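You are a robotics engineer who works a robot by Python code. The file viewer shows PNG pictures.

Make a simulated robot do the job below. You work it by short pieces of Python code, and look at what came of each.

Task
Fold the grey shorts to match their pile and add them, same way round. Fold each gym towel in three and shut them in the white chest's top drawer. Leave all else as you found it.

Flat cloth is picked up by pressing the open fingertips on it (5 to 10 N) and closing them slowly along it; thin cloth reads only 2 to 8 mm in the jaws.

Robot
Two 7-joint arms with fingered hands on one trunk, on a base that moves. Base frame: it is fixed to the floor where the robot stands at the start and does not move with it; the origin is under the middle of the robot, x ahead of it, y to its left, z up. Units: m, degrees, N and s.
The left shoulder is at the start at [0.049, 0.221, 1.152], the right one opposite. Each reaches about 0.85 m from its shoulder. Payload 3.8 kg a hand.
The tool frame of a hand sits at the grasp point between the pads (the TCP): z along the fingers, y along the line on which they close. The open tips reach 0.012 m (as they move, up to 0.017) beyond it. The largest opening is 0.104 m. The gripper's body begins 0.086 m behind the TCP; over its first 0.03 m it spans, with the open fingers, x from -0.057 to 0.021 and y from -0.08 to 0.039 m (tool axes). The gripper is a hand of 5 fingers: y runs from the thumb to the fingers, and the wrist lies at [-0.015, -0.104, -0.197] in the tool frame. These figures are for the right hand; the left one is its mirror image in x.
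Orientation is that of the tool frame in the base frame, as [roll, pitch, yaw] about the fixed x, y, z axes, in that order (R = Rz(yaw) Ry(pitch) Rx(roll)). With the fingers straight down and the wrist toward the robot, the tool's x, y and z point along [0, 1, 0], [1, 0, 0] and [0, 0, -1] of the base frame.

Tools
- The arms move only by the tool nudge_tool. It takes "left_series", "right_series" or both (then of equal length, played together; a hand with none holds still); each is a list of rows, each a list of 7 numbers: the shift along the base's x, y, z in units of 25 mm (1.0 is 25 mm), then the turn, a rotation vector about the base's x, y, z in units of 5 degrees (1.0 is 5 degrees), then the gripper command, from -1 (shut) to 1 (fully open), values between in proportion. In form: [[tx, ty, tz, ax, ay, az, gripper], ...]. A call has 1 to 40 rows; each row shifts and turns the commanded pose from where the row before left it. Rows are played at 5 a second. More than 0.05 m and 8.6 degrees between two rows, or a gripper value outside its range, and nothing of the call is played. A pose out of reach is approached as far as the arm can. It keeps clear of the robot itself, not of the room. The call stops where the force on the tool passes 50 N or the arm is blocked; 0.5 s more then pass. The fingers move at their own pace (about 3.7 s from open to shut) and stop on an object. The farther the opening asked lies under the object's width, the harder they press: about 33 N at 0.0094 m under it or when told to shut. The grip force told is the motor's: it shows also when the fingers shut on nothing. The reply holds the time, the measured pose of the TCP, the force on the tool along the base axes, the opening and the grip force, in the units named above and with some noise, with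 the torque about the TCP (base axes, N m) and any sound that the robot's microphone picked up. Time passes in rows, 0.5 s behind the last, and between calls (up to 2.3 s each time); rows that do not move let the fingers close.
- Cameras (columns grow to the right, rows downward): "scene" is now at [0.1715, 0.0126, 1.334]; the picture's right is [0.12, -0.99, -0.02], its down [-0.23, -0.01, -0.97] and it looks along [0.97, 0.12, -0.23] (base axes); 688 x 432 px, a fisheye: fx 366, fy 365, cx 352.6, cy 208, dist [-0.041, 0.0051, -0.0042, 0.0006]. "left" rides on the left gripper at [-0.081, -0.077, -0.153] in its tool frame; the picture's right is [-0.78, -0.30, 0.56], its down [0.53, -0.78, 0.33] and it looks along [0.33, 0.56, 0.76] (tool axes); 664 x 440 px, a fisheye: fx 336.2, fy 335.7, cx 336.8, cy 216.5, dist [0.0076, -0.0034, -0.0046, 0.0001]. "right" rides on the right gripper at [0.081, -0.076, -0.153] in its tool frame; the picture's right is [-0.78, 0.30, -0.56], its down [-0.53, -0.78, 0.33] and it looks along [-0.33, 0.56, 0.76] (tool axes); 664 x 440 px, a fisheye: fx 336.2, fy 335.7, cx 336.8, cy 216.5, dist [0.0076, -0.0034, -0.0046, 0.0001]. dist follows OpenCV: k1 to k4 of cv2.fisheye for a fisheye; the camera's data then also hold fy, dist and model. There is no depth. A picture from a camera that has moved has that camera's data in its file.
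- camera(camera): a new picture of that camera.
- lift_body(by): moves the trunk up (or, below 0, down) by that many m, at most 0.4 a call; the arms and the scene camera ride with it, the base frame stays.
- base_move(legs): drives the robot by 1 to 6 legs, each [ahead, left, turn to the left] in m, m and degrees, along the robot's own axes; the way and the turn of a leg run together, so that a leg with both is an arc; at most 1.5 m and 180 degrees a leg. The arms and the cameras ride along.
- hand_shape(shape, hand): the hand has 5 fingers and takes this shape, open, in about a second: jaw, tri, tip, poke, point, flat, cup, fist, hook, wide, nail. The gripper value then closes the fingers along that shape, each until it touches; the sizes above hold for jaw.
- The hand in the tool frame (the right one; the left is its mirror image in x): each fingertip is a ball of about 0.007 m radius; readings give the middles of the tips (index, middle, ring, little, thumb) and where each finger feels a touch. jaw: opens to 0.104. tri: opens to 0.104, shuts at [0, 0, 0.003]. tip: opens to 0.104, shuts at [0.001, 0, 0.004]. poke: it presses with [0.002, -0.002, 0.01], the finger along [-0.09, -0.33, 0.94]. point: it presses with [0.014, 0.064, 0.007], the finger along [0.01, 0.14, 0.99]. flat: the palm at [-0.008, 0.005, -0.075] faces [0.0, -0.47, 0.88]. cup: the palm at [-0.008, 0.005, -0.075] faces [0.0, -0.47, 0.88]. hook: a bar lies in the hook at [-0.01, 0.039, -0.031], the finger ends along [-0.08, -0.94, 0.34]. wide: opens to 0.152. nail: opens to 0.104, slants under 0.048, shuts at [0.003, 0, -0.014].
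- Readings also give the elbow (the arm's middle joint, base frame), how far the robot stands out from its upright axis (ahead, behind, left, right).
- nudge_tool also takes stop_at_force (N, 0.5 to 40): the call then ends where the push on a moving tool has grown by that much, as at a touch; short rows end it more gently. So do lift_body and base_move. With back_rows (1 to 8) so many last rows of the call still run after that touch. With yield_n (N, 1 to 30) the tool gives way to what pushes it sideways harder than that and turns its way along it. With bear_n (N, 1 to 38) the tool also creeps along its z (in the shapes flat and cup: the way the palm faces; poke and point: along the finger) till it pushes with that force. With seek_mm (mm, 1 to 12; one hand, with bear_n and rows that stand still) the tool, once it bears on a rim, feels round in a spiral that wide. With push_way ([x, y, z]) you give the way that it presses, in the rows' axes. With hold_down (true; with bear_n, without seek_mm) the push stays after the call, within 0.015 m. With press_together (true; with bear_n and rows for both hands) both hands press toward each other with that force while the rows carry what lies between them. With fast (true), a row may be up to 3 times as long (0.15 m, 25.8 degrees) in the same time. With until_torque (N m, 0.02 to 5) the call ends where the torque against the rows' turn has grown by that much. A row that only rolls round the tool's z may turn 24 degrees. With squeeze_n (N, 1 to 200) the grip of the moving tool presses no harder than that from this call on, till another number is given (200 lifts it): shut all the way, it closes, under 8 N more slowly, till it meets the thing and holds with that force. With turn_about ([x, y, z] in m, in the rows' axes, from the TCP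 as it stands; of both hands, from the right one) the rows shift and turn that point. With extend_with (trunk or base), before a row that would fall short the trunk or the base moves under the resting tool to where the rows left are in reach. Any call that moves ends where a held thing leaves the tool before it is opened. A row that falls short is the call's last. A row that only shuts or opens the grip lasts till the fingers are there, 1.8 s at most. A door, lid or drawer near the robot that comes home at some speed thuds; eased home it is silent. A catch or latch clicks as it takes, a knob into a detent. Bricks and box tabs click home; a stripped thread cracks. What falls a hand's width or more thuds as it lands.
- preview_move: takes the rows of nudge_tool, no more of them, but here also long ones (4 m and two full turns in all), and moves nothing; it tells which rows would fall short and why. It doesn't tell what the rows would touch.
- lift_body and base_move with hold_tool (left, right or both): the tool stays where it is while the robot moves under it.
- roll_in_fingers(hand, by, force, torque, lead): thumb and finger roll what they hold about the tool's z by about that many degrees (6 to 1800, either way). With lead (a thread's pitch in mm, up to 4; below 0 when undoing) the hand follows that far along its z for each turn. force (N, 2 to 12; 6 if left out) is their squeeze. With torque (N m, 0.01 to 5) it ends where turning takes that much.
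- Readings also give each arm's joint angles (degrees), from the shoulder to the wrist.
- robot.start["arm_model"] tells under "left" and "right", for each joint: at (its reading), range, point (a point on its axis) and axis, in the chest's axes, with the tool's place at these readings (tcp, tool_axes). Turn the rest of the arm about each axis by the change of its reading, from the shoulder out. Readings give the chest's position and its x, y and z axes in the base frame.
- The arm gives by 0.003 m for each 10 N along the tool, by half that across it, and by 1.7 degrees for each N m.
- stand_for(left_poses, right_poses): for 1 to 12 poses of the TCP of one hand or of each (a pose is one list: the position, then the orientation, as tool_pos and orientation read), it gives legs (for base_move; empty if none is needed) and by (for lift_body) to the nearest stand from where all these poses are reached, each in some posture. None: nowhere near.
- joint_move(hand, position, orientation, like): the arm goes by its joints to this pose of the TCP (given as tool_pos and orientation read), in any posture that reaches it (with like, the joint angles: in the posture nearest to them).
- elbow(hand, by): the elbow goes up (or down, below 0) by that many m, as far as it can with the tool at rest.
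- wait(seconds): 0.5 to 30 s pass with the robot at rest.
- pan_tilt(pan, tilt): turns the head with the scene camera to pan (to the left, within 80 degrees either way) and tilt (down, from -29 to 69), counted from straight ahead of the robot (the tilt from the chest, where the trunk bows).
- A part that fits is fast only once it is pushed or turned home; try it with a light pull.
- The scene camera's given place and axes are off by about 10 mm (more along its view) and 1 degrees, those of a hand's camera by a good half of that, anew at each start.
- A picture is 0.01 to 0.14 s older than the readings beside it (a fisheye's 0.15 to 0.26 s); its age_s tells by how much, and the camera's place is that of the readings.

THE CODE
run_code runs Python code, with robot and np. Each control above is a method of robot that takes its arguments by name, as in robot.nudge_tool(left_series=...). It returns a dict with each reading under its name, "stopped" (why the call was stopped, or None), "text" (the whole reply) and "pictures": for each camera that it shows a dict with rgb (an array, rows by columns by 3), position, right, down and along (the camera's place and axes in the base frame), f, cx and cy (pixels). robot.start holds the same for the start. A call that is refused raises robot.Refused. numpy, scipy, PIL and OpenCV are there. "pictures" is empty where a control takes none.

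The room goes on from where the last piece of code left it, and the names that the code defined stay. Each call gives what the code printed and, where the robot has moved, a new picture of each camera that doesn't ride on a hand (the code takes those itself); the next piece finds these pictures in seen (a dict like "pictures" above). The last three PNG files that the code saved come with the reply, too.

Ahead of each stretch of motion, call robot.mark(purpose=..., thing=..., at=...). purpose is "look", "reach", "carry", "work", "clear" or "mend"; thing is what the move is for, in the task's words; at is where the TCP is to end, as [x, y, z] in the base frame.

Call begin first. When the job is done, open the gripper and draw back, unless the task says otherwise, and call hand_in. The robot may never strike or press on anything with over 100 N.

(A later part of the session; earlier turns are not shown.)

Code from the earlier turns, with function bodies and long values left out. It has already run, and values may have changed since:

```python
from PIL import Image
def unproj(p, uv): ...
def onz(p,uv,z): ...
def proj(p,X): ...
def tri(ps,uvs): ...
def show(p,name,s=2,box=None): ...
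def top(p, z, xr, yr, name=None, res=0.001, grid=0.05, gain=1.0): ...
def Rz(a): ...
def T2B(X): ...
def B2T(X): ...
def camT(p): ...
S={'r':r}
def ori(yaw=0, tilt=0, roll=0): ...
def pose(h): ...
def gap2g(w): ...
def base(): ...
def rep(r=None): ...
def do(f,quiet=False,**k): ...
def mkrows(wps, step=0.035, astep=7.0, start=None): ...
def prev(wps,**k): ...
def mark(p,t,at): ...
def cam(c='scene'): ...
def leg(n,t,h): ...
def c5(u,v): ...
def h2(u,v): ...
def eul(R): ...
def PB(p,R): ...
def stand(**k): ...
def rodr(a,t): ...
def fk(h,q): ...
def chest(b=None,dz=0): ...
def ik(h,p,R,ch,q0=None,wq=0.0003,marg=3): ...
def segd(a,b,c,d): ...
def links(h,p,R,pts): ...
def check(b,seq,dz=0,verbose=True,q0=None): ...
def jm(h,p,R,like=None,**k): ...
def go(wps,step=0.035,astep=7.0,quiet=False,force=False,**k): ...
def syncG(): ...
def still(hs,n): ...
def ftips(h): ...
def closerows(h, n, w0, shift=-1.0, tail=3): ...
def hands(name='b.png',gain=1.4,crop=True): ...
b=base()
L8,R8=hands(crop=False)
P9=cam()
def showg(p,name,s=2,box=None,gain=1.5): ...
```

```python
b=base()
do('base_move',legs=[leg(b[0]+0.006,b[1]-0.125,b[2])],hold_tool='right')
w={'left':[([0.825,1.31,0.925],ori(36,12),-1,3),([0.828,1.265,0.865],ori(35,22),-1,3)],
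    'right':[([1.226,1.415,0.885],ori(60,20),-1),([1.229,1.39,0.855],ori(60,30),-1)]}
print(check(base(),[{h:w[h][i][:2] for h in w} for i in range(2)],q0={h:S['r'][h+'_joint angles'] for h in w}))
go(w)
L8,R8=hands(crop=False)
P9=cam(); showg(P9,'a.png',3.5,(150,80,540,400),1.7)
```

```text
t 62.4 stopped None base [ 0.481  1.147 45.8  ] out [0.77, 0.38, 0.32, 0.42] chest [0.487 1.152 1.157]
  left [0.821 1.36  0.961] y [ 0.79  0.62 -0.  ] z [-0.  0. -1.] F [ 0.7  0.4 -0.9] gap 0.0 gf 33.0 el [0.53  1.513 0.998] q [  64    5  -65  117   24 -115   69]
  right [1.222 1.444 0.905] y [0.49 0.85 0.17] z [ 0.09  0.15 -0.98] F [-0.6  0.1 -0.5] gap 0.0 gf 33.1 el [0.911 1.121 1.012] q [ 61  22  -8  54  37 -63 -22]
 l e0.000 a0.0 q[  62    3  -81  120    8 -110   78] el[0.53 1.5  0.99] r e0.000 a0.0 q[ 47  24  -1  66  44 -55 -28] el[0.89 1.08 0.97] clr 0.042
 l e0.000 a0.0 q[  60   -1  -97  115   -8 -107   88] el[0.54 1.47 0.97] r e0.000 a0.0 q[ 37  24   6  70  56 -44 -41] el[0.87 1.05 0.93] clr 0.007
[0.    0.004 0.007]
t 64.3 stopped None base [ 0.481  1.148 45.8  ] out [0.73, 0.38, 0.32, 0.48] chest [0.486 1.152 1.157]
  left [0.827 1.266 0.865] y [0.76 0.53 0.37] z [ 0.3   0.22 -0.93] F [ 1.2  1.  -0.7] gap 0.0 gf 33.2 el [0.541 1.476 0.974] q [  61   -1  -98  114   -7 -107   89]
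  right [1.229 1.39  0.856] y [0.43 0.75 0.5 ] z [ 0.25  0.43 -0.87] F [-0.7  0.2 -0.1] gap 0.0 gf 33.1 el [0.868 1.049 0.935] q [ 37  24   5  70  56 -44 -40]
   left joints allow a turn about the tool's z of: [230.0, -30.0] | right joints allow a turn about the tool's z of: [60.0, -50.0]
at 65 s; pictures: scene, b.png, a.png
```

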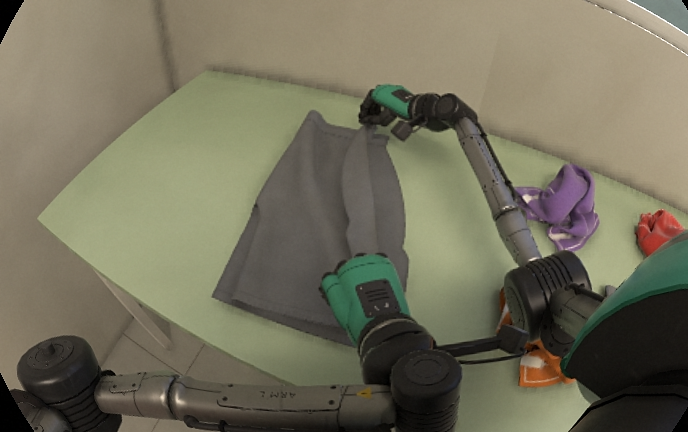

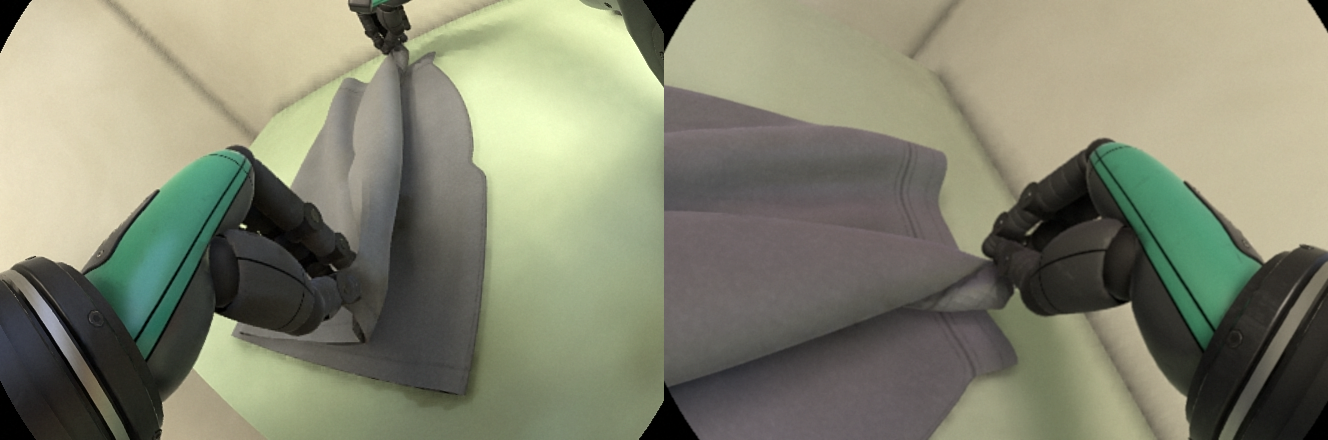

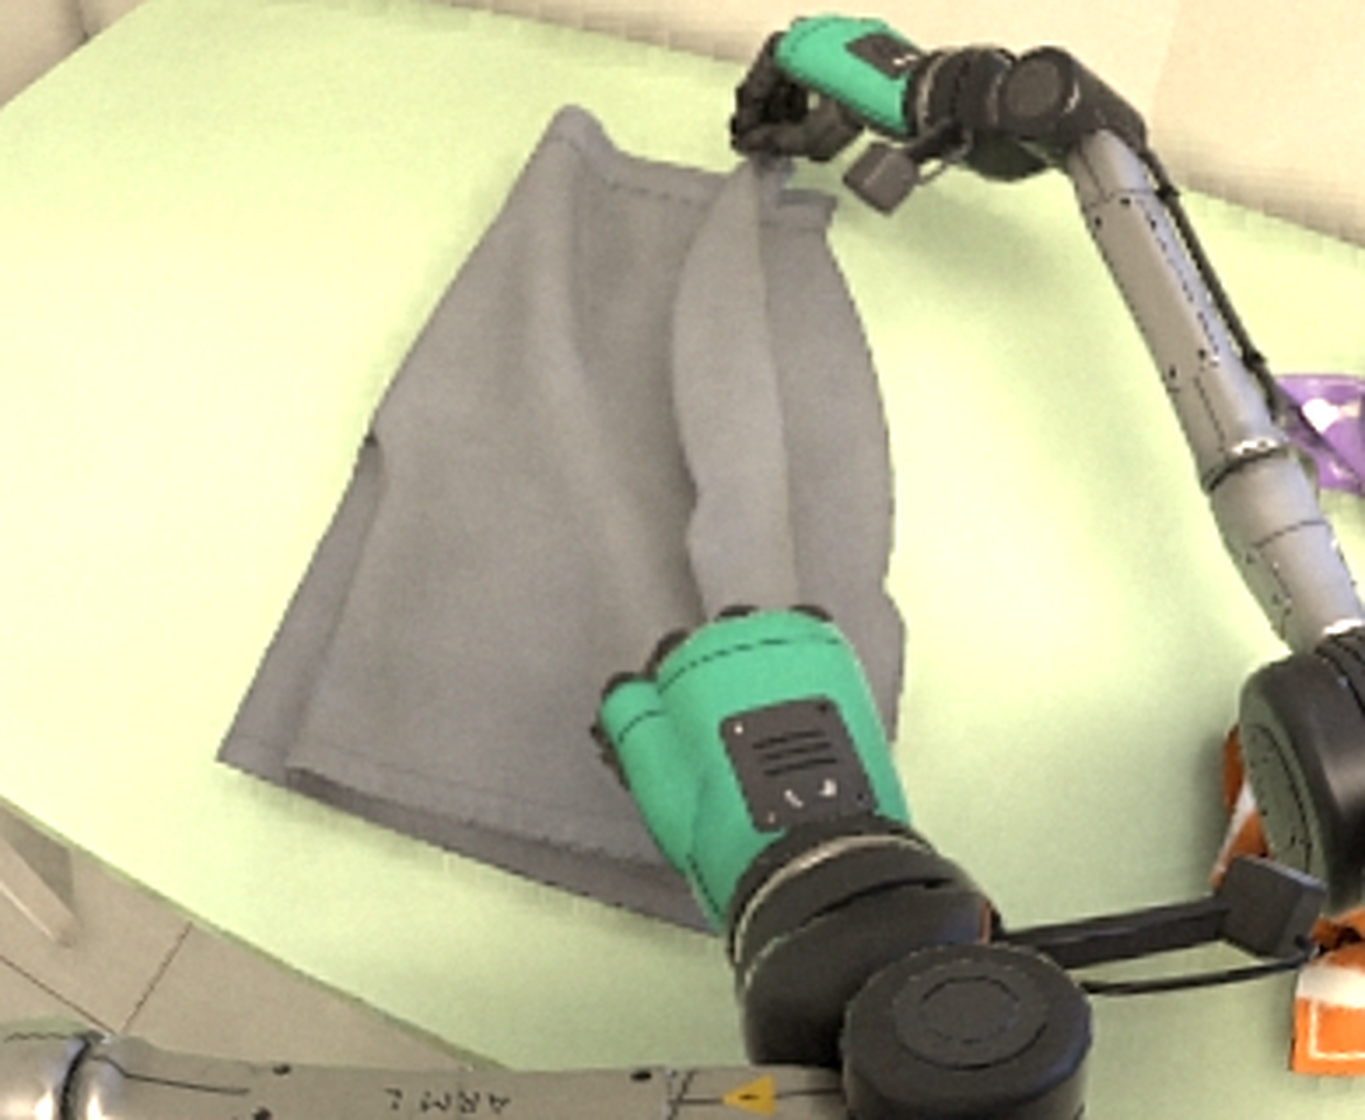

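```python
top(P9,0.808,(0.70,1.35),(1.1,1.7),'a.png',res=0.0007,grid=0.05,gain=1.6)
showg(L8,'b.png',3,(200,20,560,420),1.4)
showg(R8,'c.png',2.5,(0,60,450,440),1.5)
```

```text
at 65 s; pictures: a.png, b.png, c.png
```

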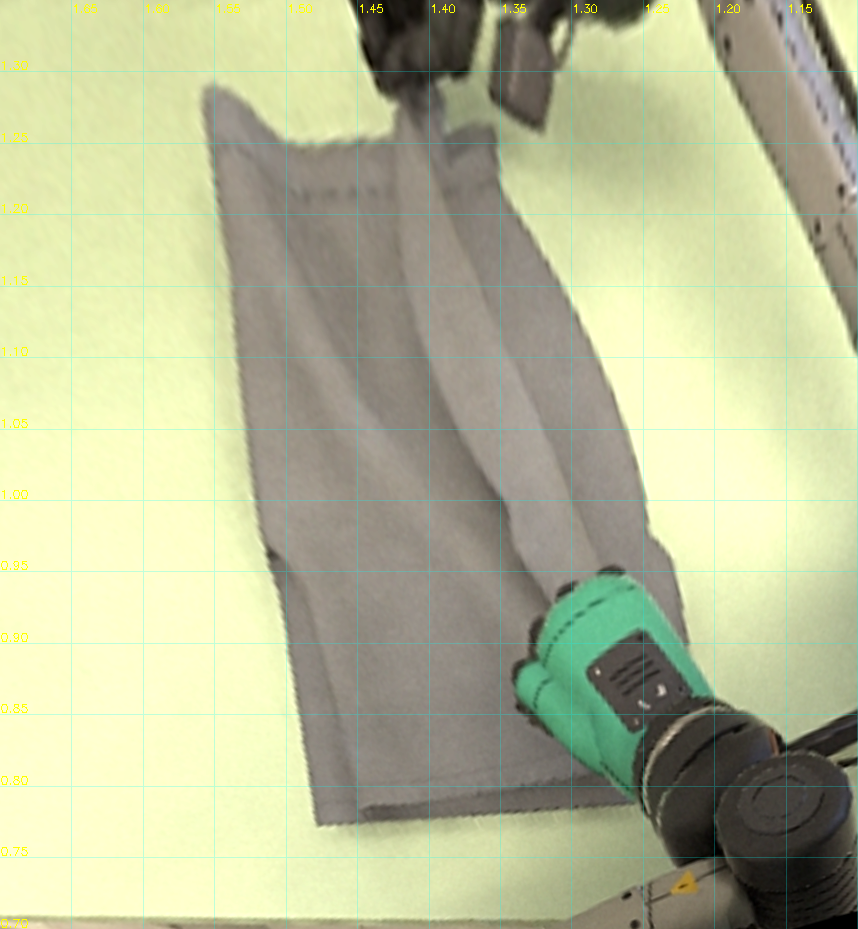

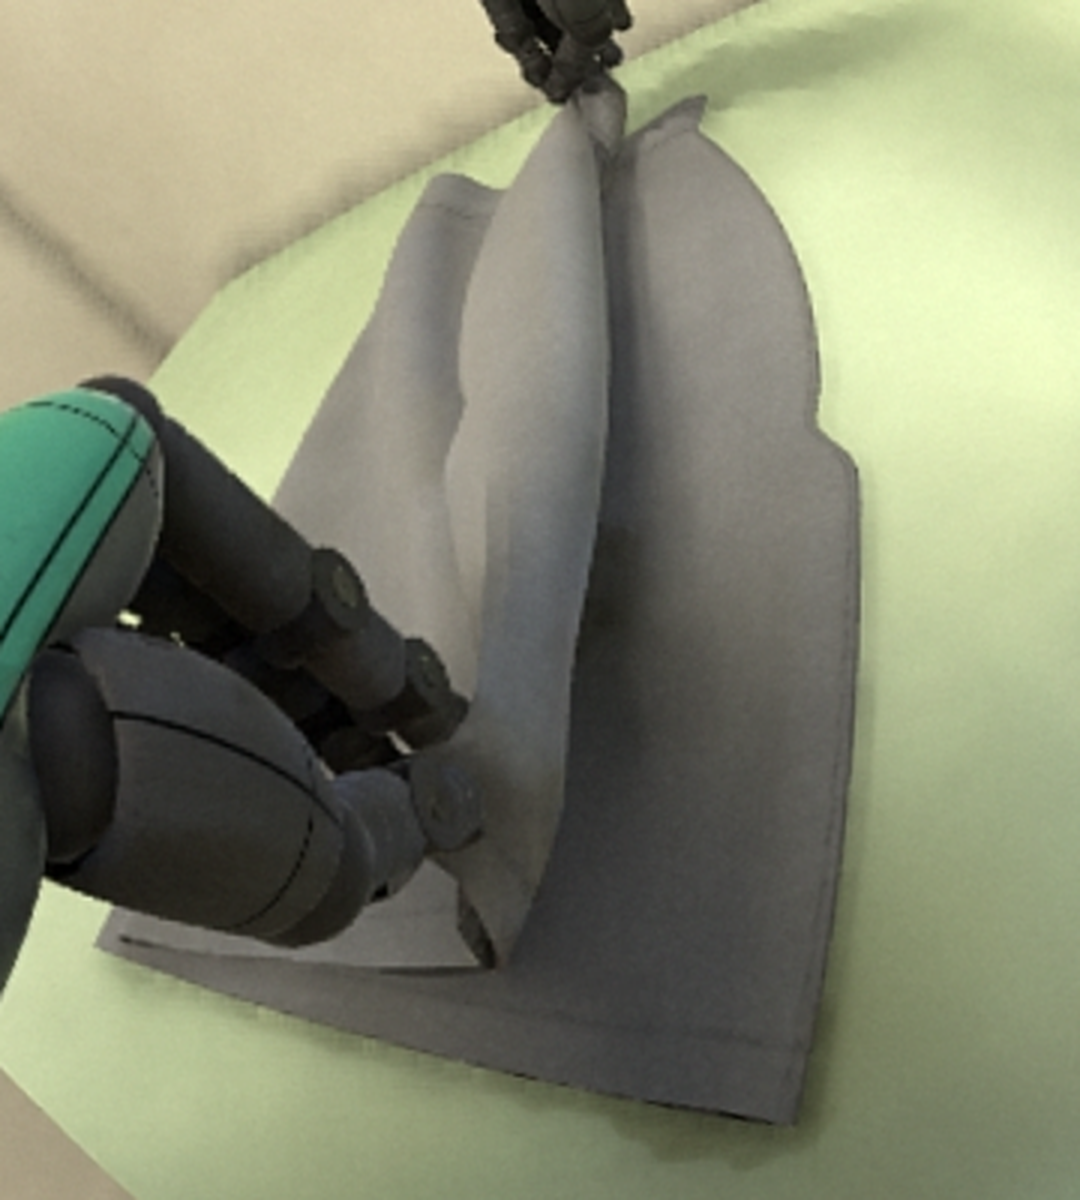

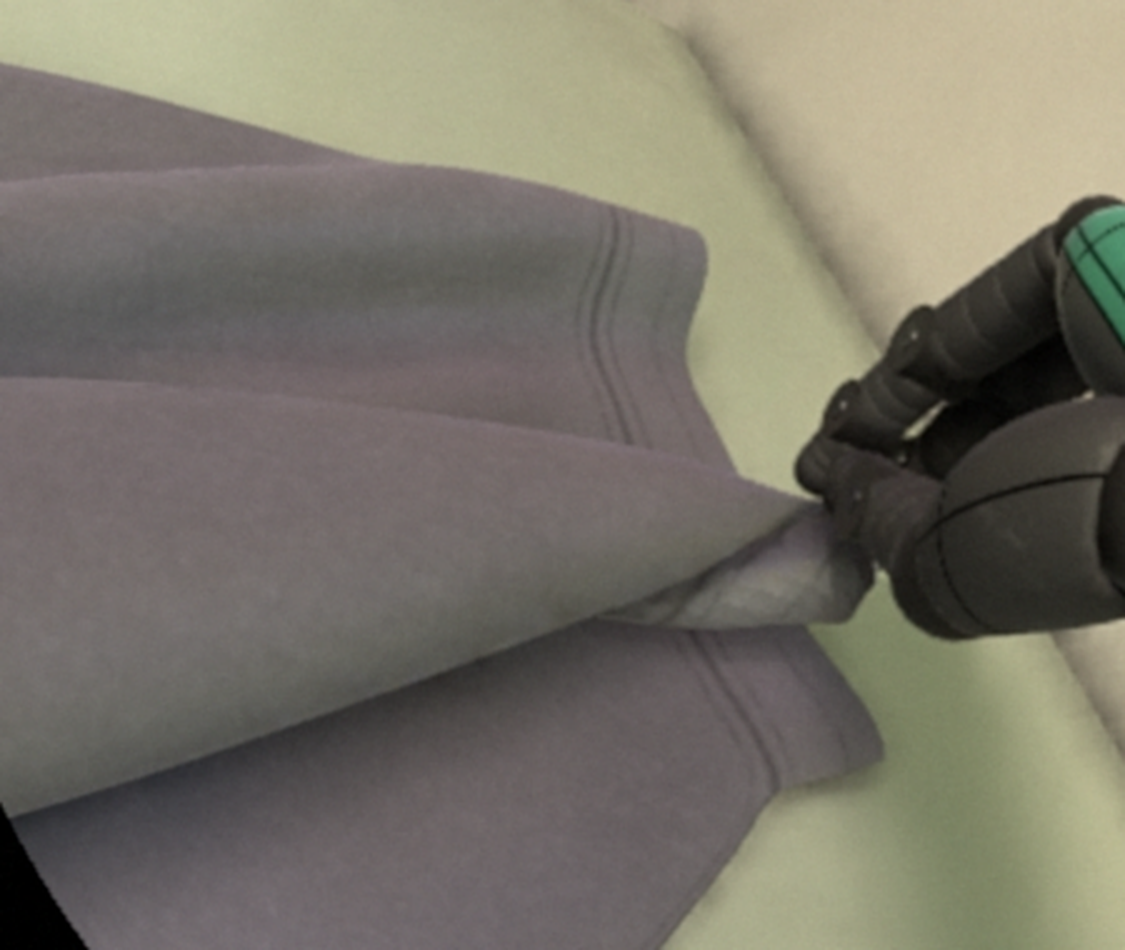

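```python
go({'left':[([0.826,1.262,0.84],ori(35,8),-1,3),([0.828,1.252,0.832],ori(35,4),gap2g(0.03),5),([0.835,1.20,0.824],ori(35,0),gap2g(0.03),6),([0.835,1.185,0.90],ori(25,0),gap2g(0.05),4)],
    'right':[([1.227,1.385,0.842],ori(60,14),-1),([1.229,1.375,0.836],ori(60,10),gap2g(0.03)),([1.237,1.325,0.828],ori(60,8),gap2g(0.03)),([1.22,1.30,0.91],ori(55,8),gap2g(0.05))]})
L8,R8=hands(crop=False)
P9=cam(); showg(P9,'a.png',3.5,(150,80,540,400),1.7)
```

```text
t 68.9 stopped None base [ 0.481  1.148 45.8  ] out [0.69, 0.38, 0.32, 0.5] chest [0.486 1.152 1.156]
  left [0.835 1.184 0.9  ] y [0.91 0.42 0.01] z [ 0.01  0.   -1.  ] F [ 0.1  0.2 -0.1] gap 0.0492 gf 0.2 el [0.593 1.44  1.014] q [  68  -13  -87  106   25 -106   82]
  right [1.219 1.3   0.91 ] y [0.56 0.81 0.14] z [ 0.08  0.12 -0.99] F [ 0.1  0.1 -0.5] gap 0.0479 gf 0.0 el [0.903 1.013 0.97 ] q [ 41  36   3  80  45 -73 -17]
   left joints allow a turn about the tool's z of: [160.0, -10.0] | right joints allow a turn about the tool's z of: [90.0, -60.0]
at 69 s; pictures: scene, b.png, a.png
```

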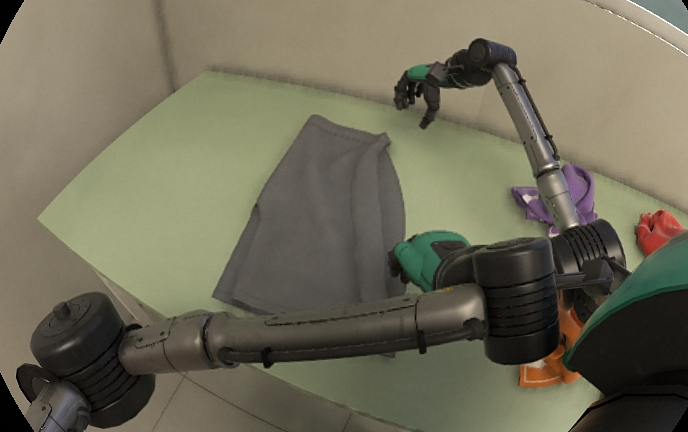

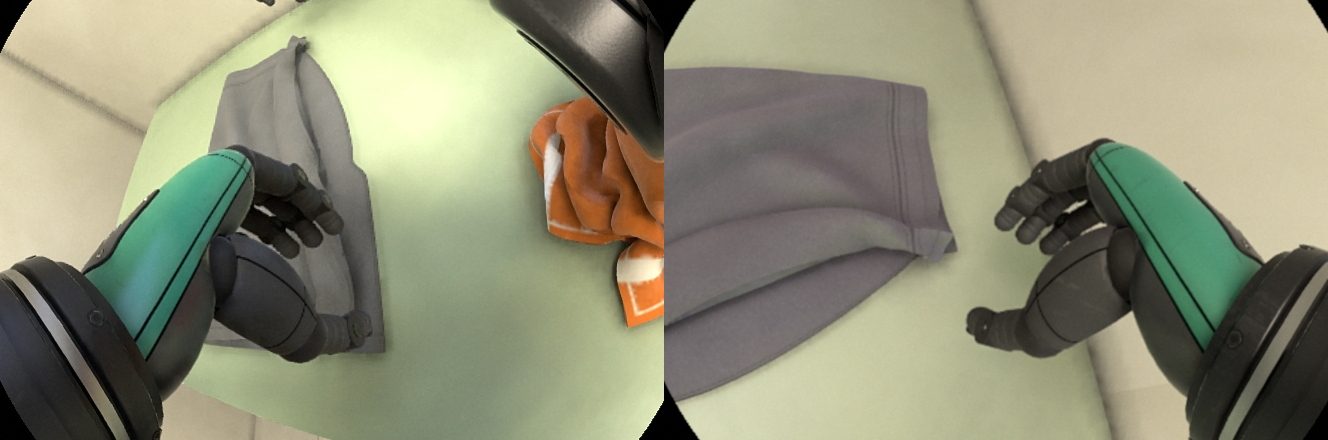

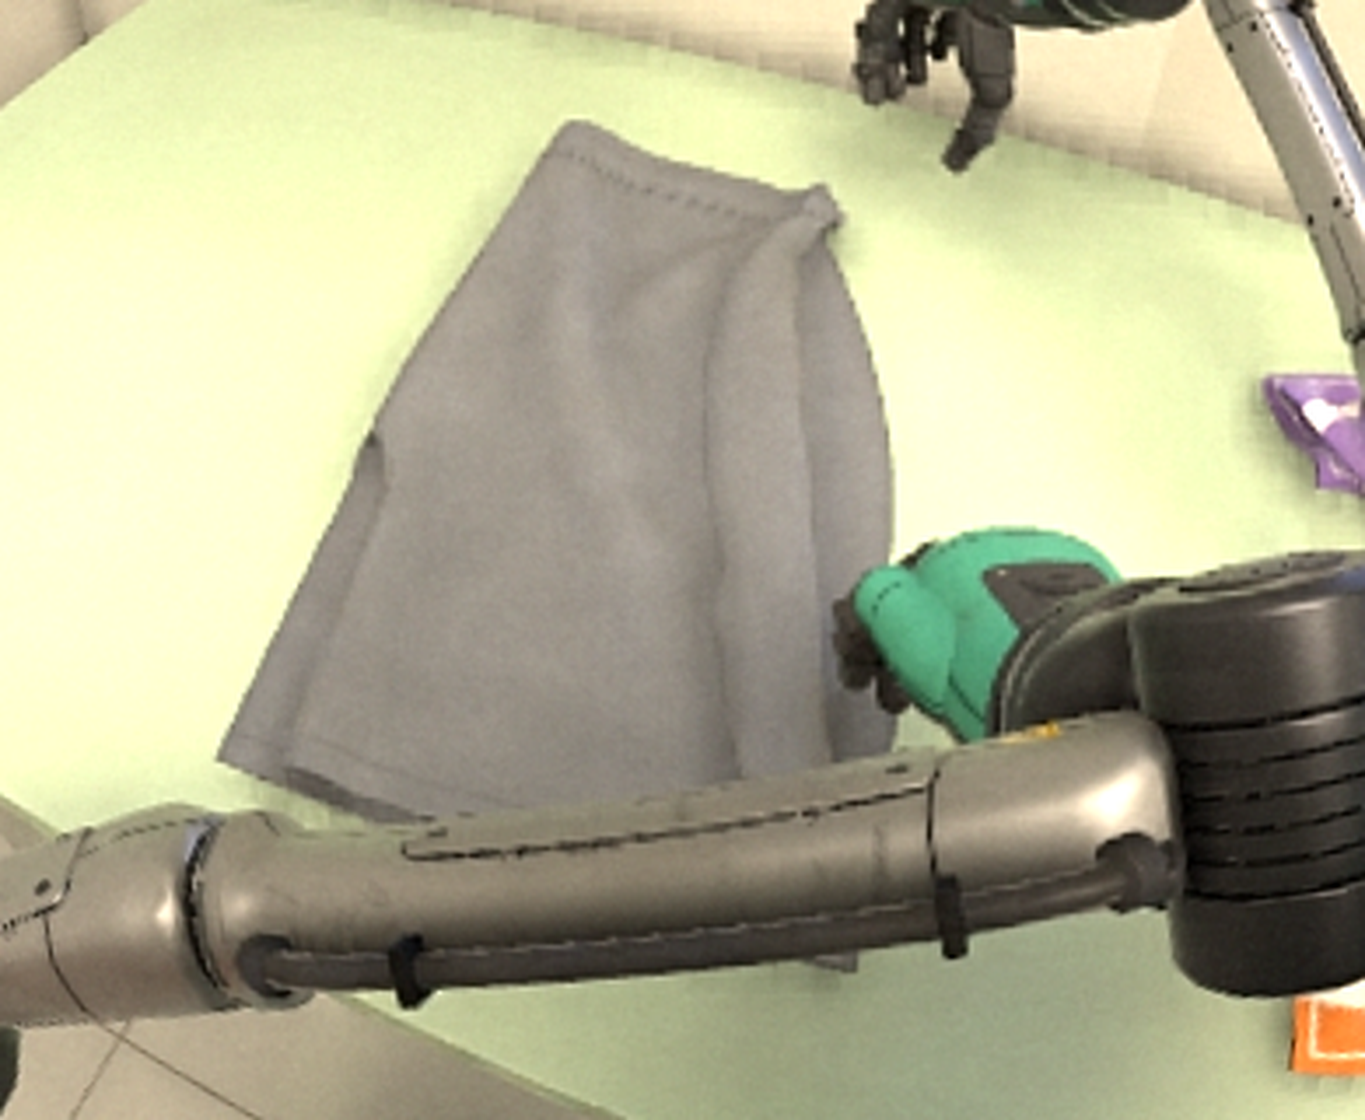

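```python
def loc(x,y,z,b=None):
    b=base() if b is None else b; return Rz(np.radians(b[2]))@np.array([x,y,z])+[b[0],b[1],0]
hd=base()[2]
mark('clear','grey shorts',[0.98,1.12,0.97])
go({'left':[(loc(0.47,0.05,0.95),ori(hd-25),gap2g(0.05)),(loc(0.47,0.29,0.97),ori(hd-25),gap2g(0.05))],'right':[(loc(0.58,-0.35,0.96),ori(hd+20),gap2g(0.05)),(loc(0.52,-0.27,0.98),ori(hd+35),gap2g(0.05))]},step=0.045,quiet=True)
do('base_move',legs=[leg(0.44,1.37,0)])
do('pan_tilt',pan=0,tilt=42,quiet=True)
P9=cam(); showg(P9,'a.png',3,(150,40,560,400),1.5)
top(P9,0.808,(0.70,1.35),(1.1,1.7),'c.png',res=0.0007,grid=0.05,gain=1.6)
L8,R8=hands(crop=False)
```

```text
t 75.2 stopped None base [ 0.442  1.369 -0.7  ] out [0.6, 0.39, 0.58, 0.46] chest [0.449 1.37  1.158]
  left [0.914 1.659 0.969] y [ 0.9  -0.43 -0.01] z [-0.  0. -1.] F [ 0.1  0.3 -0.3] gap 0.0495 gf 0.0 el [0.542 1.879 1.145] q [ 73  86 -62 121  83 -58  11]
  right [0.961 1.098 0.98 ] y [ 0.83  0.56 -0.01] z [-0.01 -0.   -1.  ] F [-0.2  0.3 -0.2] gap 0.0482 gf 0.0 el [0.635 0.977 0.967] q [ 40  36  -3 107  57 -98 -13]
at 76 s; pictures: scene, a.png, c.png, b.png
```

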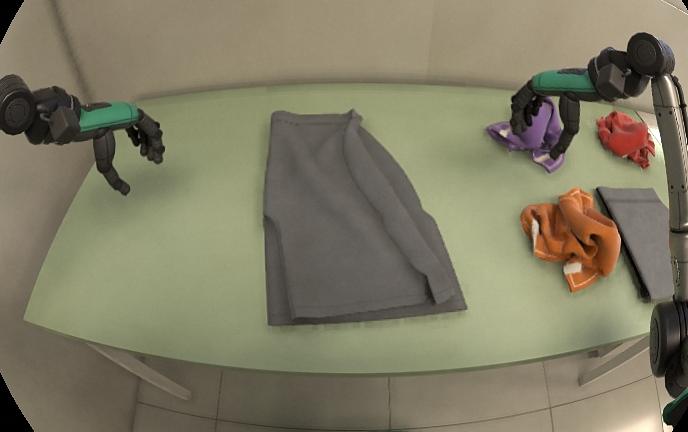

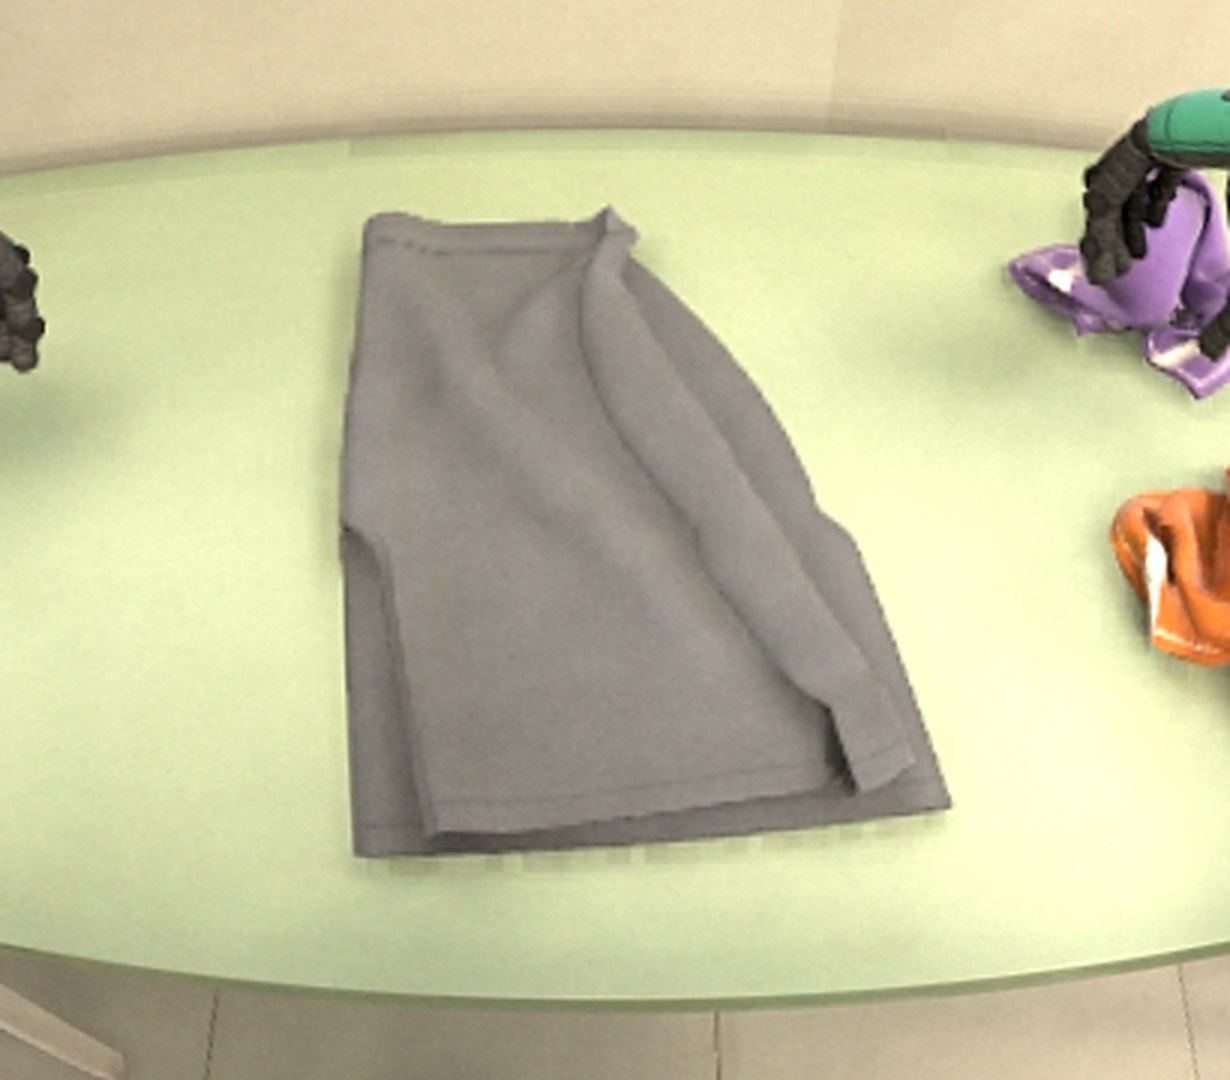

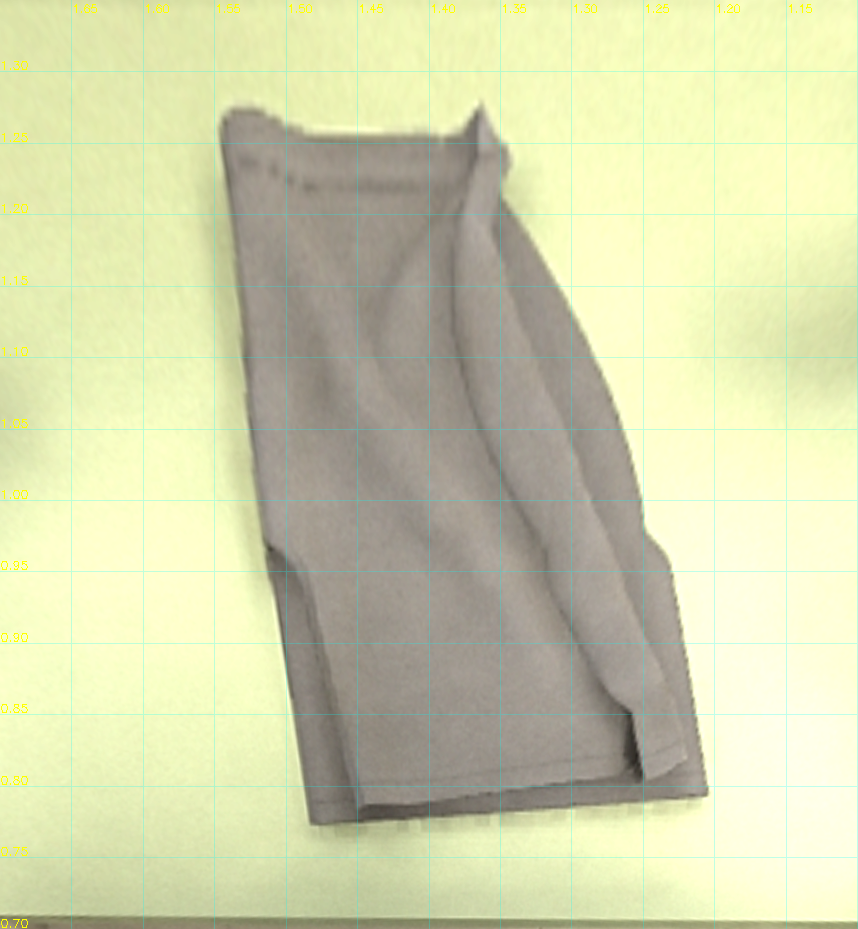

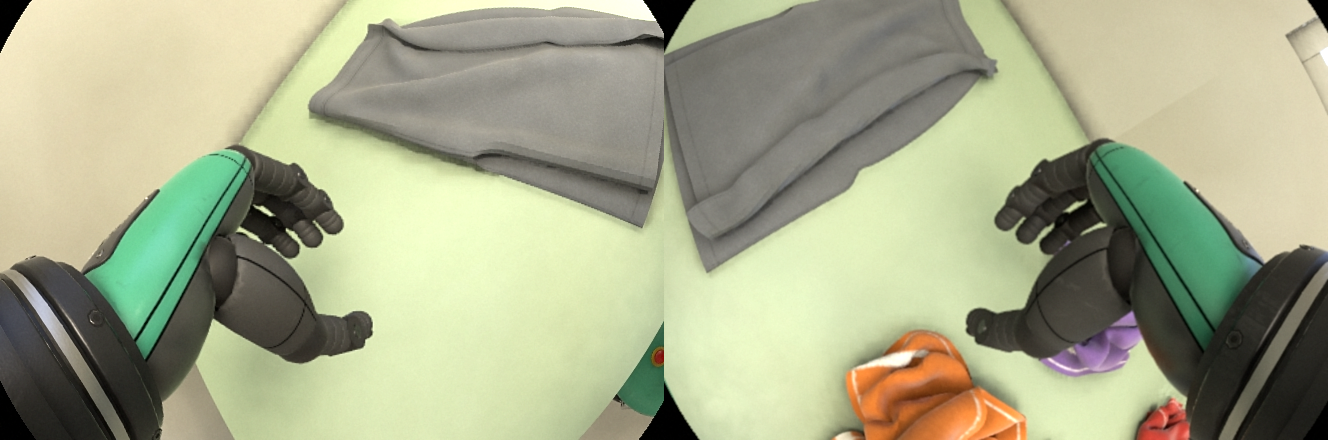

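```python
mark('mend','grey shorts',[1.04,1.26,0.82])
go({'right':[([1.0,1.27,0.93],ori(65),gap2g(0.025)),([1.005,1.38,0.865],ori(90),gap2g(0.012),5),([1.005,1.385,0.838],ori(90),gap2g(0.012),2)]},quiet=True)
go({'right':[([1.005,1.385,0.808],None,None,10)]},stop_at_force=2)
R8=cam('right'); showg(R8,'b.png',2,None,1.4)
```

```text
!! stopped stopped in row 8 (right hand): the force on the tool changed by as much as was asked; the commanded pose now lies on the row's line, as far along as the tool got
t 81.8 stopped stopped in row 8 (right hand): the force on the tool changed by as much as was asked; the commanded pose now lies on the row's line, as far along as the tool got base [ 0.442  1.369 -0.7  ] out [0.63, 0.39, 0.58, 0.35] chest [0.449 1.369 1.158]
  left [0.914 1.658 0.97 ] y [ 0.9  -0.43 -0.01] z [-0.  0. -1.] F [-0.2  0.3 -0.2] gap 0.0495 gf 0.1 el [0.541 1.878 1.145] q [ 73  86 -62 120  83 -58  11]
  right [1.005 1.385 0.82 ] y [ 0.    1.   -0.01] z [ 0.   -0.01 -1.  ] F [ 0.3 -0.5  1.5] gap 0.0112 gf 0.0 el [0.727 1.134 0.985] q [ 58   6 -39  60  65 -81 -60]
   right joints allow a turn about the tool's z of: [150.0, -30.0] | stopped in row 8 (right hand): the force on the tool changed by as much as was asked; the commanded pose now lies on the row's line, as far along as the tool got
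at 82 s; pictures: scene, b.png
```

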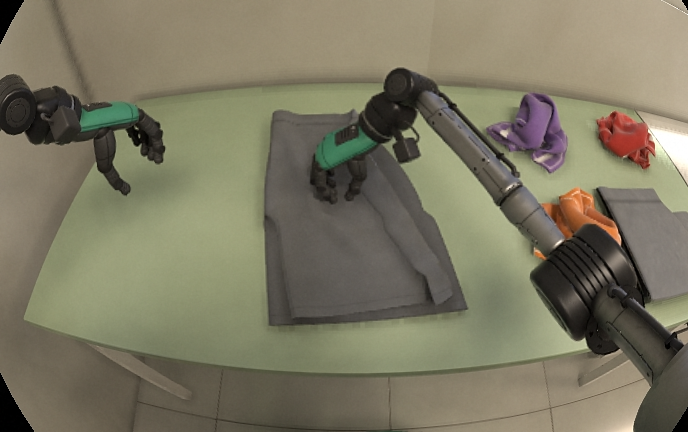

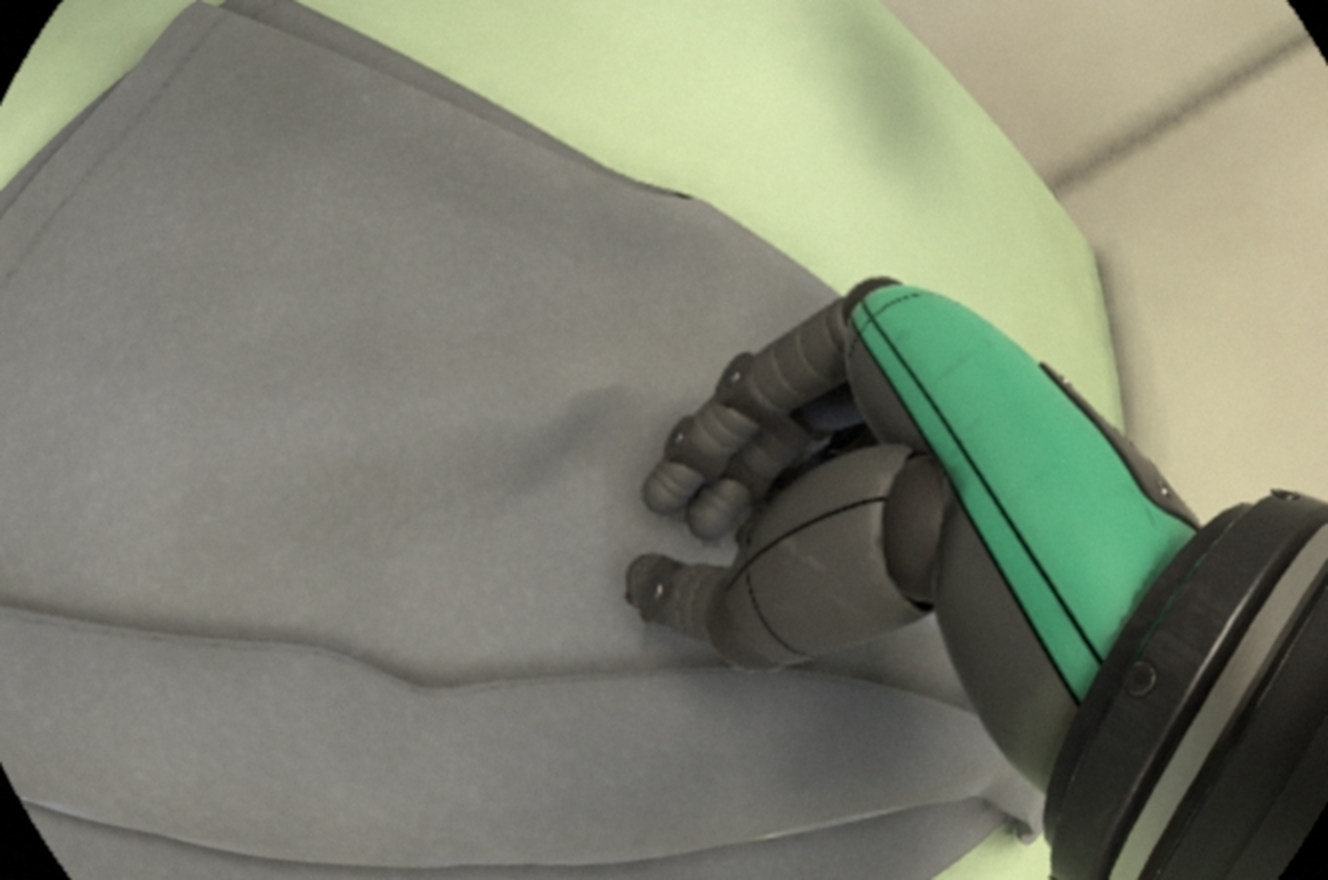

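```python
go({'right':[([1.005,1.383,0.825],None,None,1),([1.03,1.29,0.825],None,None,7),([1.035,1.255,0.832],None,None,3)]})
R8=cam('right'); showg(R8,'b.png',2,None,1.4)
P9=cam(); showg(P9,'a.png',3,(150,40,560,400),1.5)
```

```text
t 84.5 stopped None base [ 0.442  1.369 -0.7  ] out [0.66, 0.39, 0.58, 0.36] chest [0.449 1.369 1.158]
  left [0.914 1.658 0.97 ] y [ 0.9  -0.43 -0.01] z [-0.  0. -1.] F [-0.2  0.3 -0.2] gap 0.0495 gf 0.0 el [0.541 1.878 1.145] q [ 73  86 -62 120  83 -58  11]
  right [1.035 1.254 0.832] y [ 0.  1. -0.] z [ 0. -0. -1.] F [-0.  -0.1 -0.2] gap 0.0109 gf 0.0 el [0.729 1.08  1.002] q [ 61  16 -33  56  71 -88 -72]
   right joints allow a turn about the tool's z of: [200.0, -20.0]
at 85 s; pictures: scene, b.png, a.png
```

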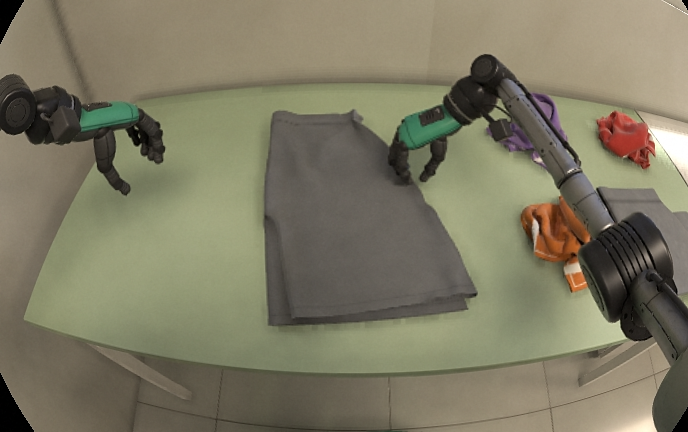

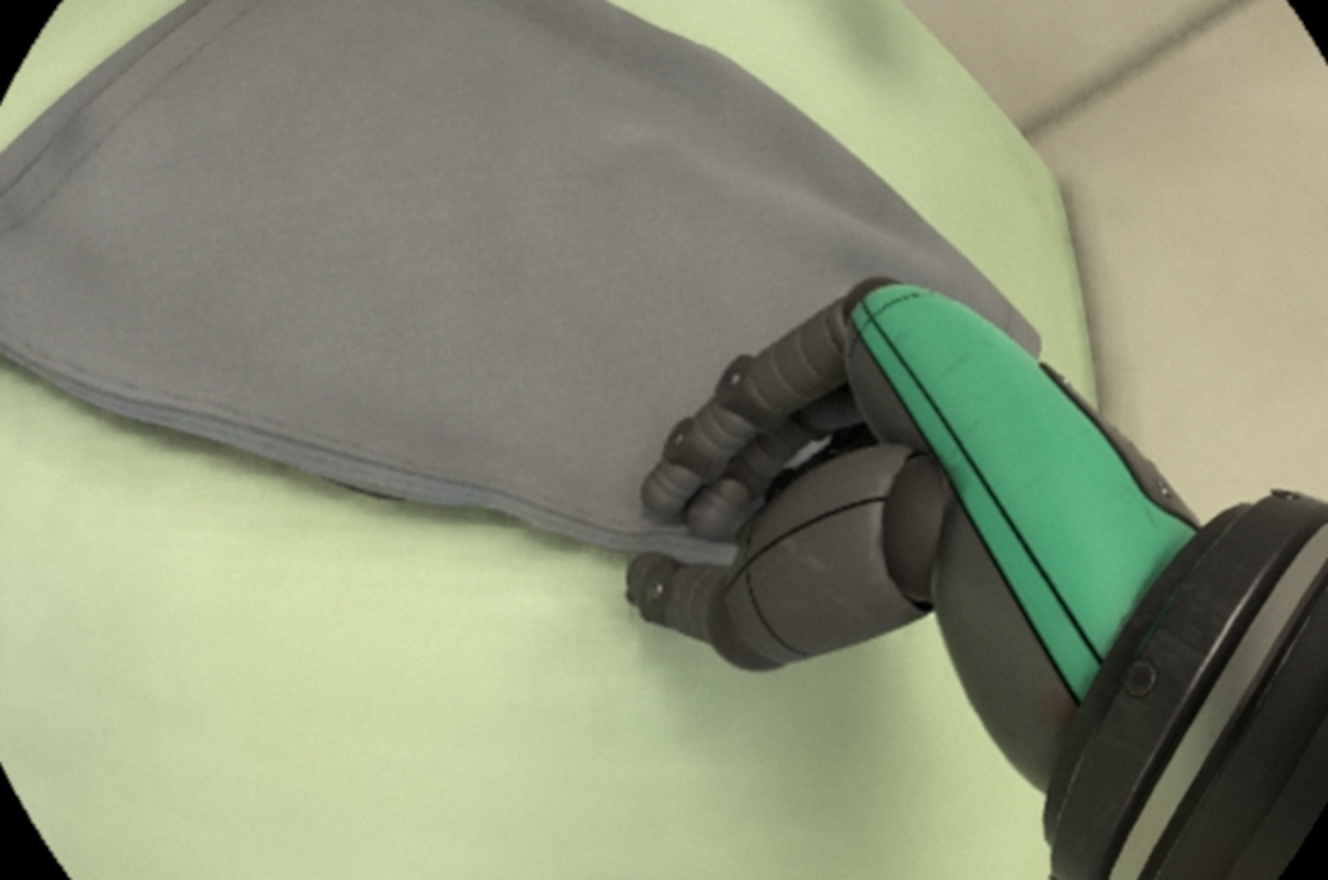

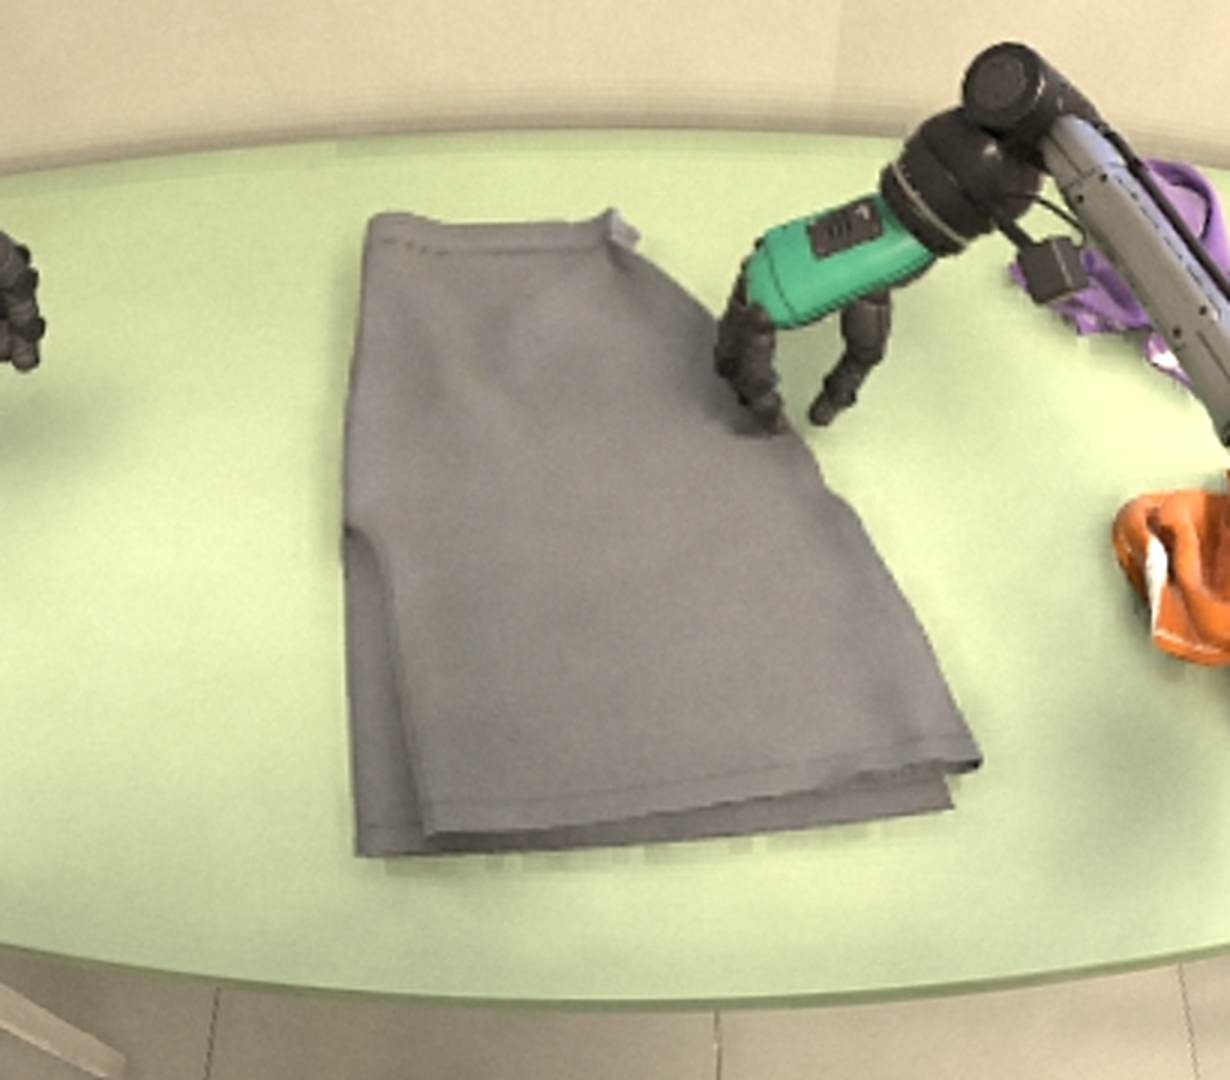

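```python
top(P9,0.808,(0.70,1.35),(1.1,1.7),'a.png',res=0.0007,grid=0.05,gain=1.6)
L8=cam('left')
a=top(L8,0.806,(0.86,1.12),(1.40,1.62),res=0.0005,grid=0.02,gain=1.3);b=top(R8,0.808,(0.86,1.12),(1.16,1.38),res=0.0005,grid=0.02,gain=1.5)
Image.fromarray(np.hstack([a[:520],b[:520]])).save('b.png')
q0={h:S['r'][h+'_joint angles'] for h in ('left','right')}
for z,tl in ((0.815,0),(1.0,0),(1.1,0),(1.2,0),(1.2,25)):
    print(z,tl,check(base(),[{'left':([0.985,1.49,z],ori(-80,tl)),'right':([1.0,1.28,z],ori(90,tl))}],q0=q0))
print(check(base(),[{'left':([0.75,1.49,0.85],ori(-80,0)),'right':([0.75,1.28,0.85],ori(85,0))}],q0=q0))
```

```text
l e0.000 a0.0 q[ 66  41 -67  81  95 -62 -53] el[0.7  1.76 1.04] r e0.000 a0.0 q[ 53  18 -33  68  70 -86 -66] el[0.71 1.07 0.97] clr 0.123
0.815 0 [0.    0.012 0.123]
 l e0.000 a0.0 q[ 83  43 -61  86 101 -79 -40] el[0.72 1.77 1.11] r e0.000 a0.0 q[  69   18  -29   74   75 -102  -51] el[0.75 1.07 1.04] clr 0.123
1.0 0 [0.    0.01  0.123]
 l e0.000 a0.0 q[ 93  39 -58  80 104 -89 -36] el[0.73 1.75 1.15] r e0.000 a0.0 q[  82   15  -28   68   78 -109  -47] el[0.77 1.08 1.1 ] clr 0.123
1.1 0 [0.    0.011 0.123]
 l e0.000 a0.0 q[105  32 -56  67 106 -98 -35] el[0.75 1.72 1.2 ] r e0.000 a0.0 q[ 100   13  -33   52   85 -112  -46] el[0.77 1.1  1.19] clr 0.123
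1.2 0 [0.    0.015 0.123]
 l e0.000 a0.0 q[ 90  42 -44  78 117 -81 -39] el[0.72 1.77 1.14] r e0.000 a0.0 q[  85   16  -16   63   92 -104  -45] el[0.77 1.08 1.12] clr 0.131
1.2 25 [0.    0.012 0.131]
 l e0.000 a0.0 q[ 60  77 -74 138  83 -48 -25] el[0.57 1.87 1.1 ] r e0.000 a0.0 q[ 10  35 -19 136  63 -90 -37] el[0.52 0.99 0.91] clr 0.124
[0.    0.009 0.124]
at 85 s; pictures: a.png, b.png
```

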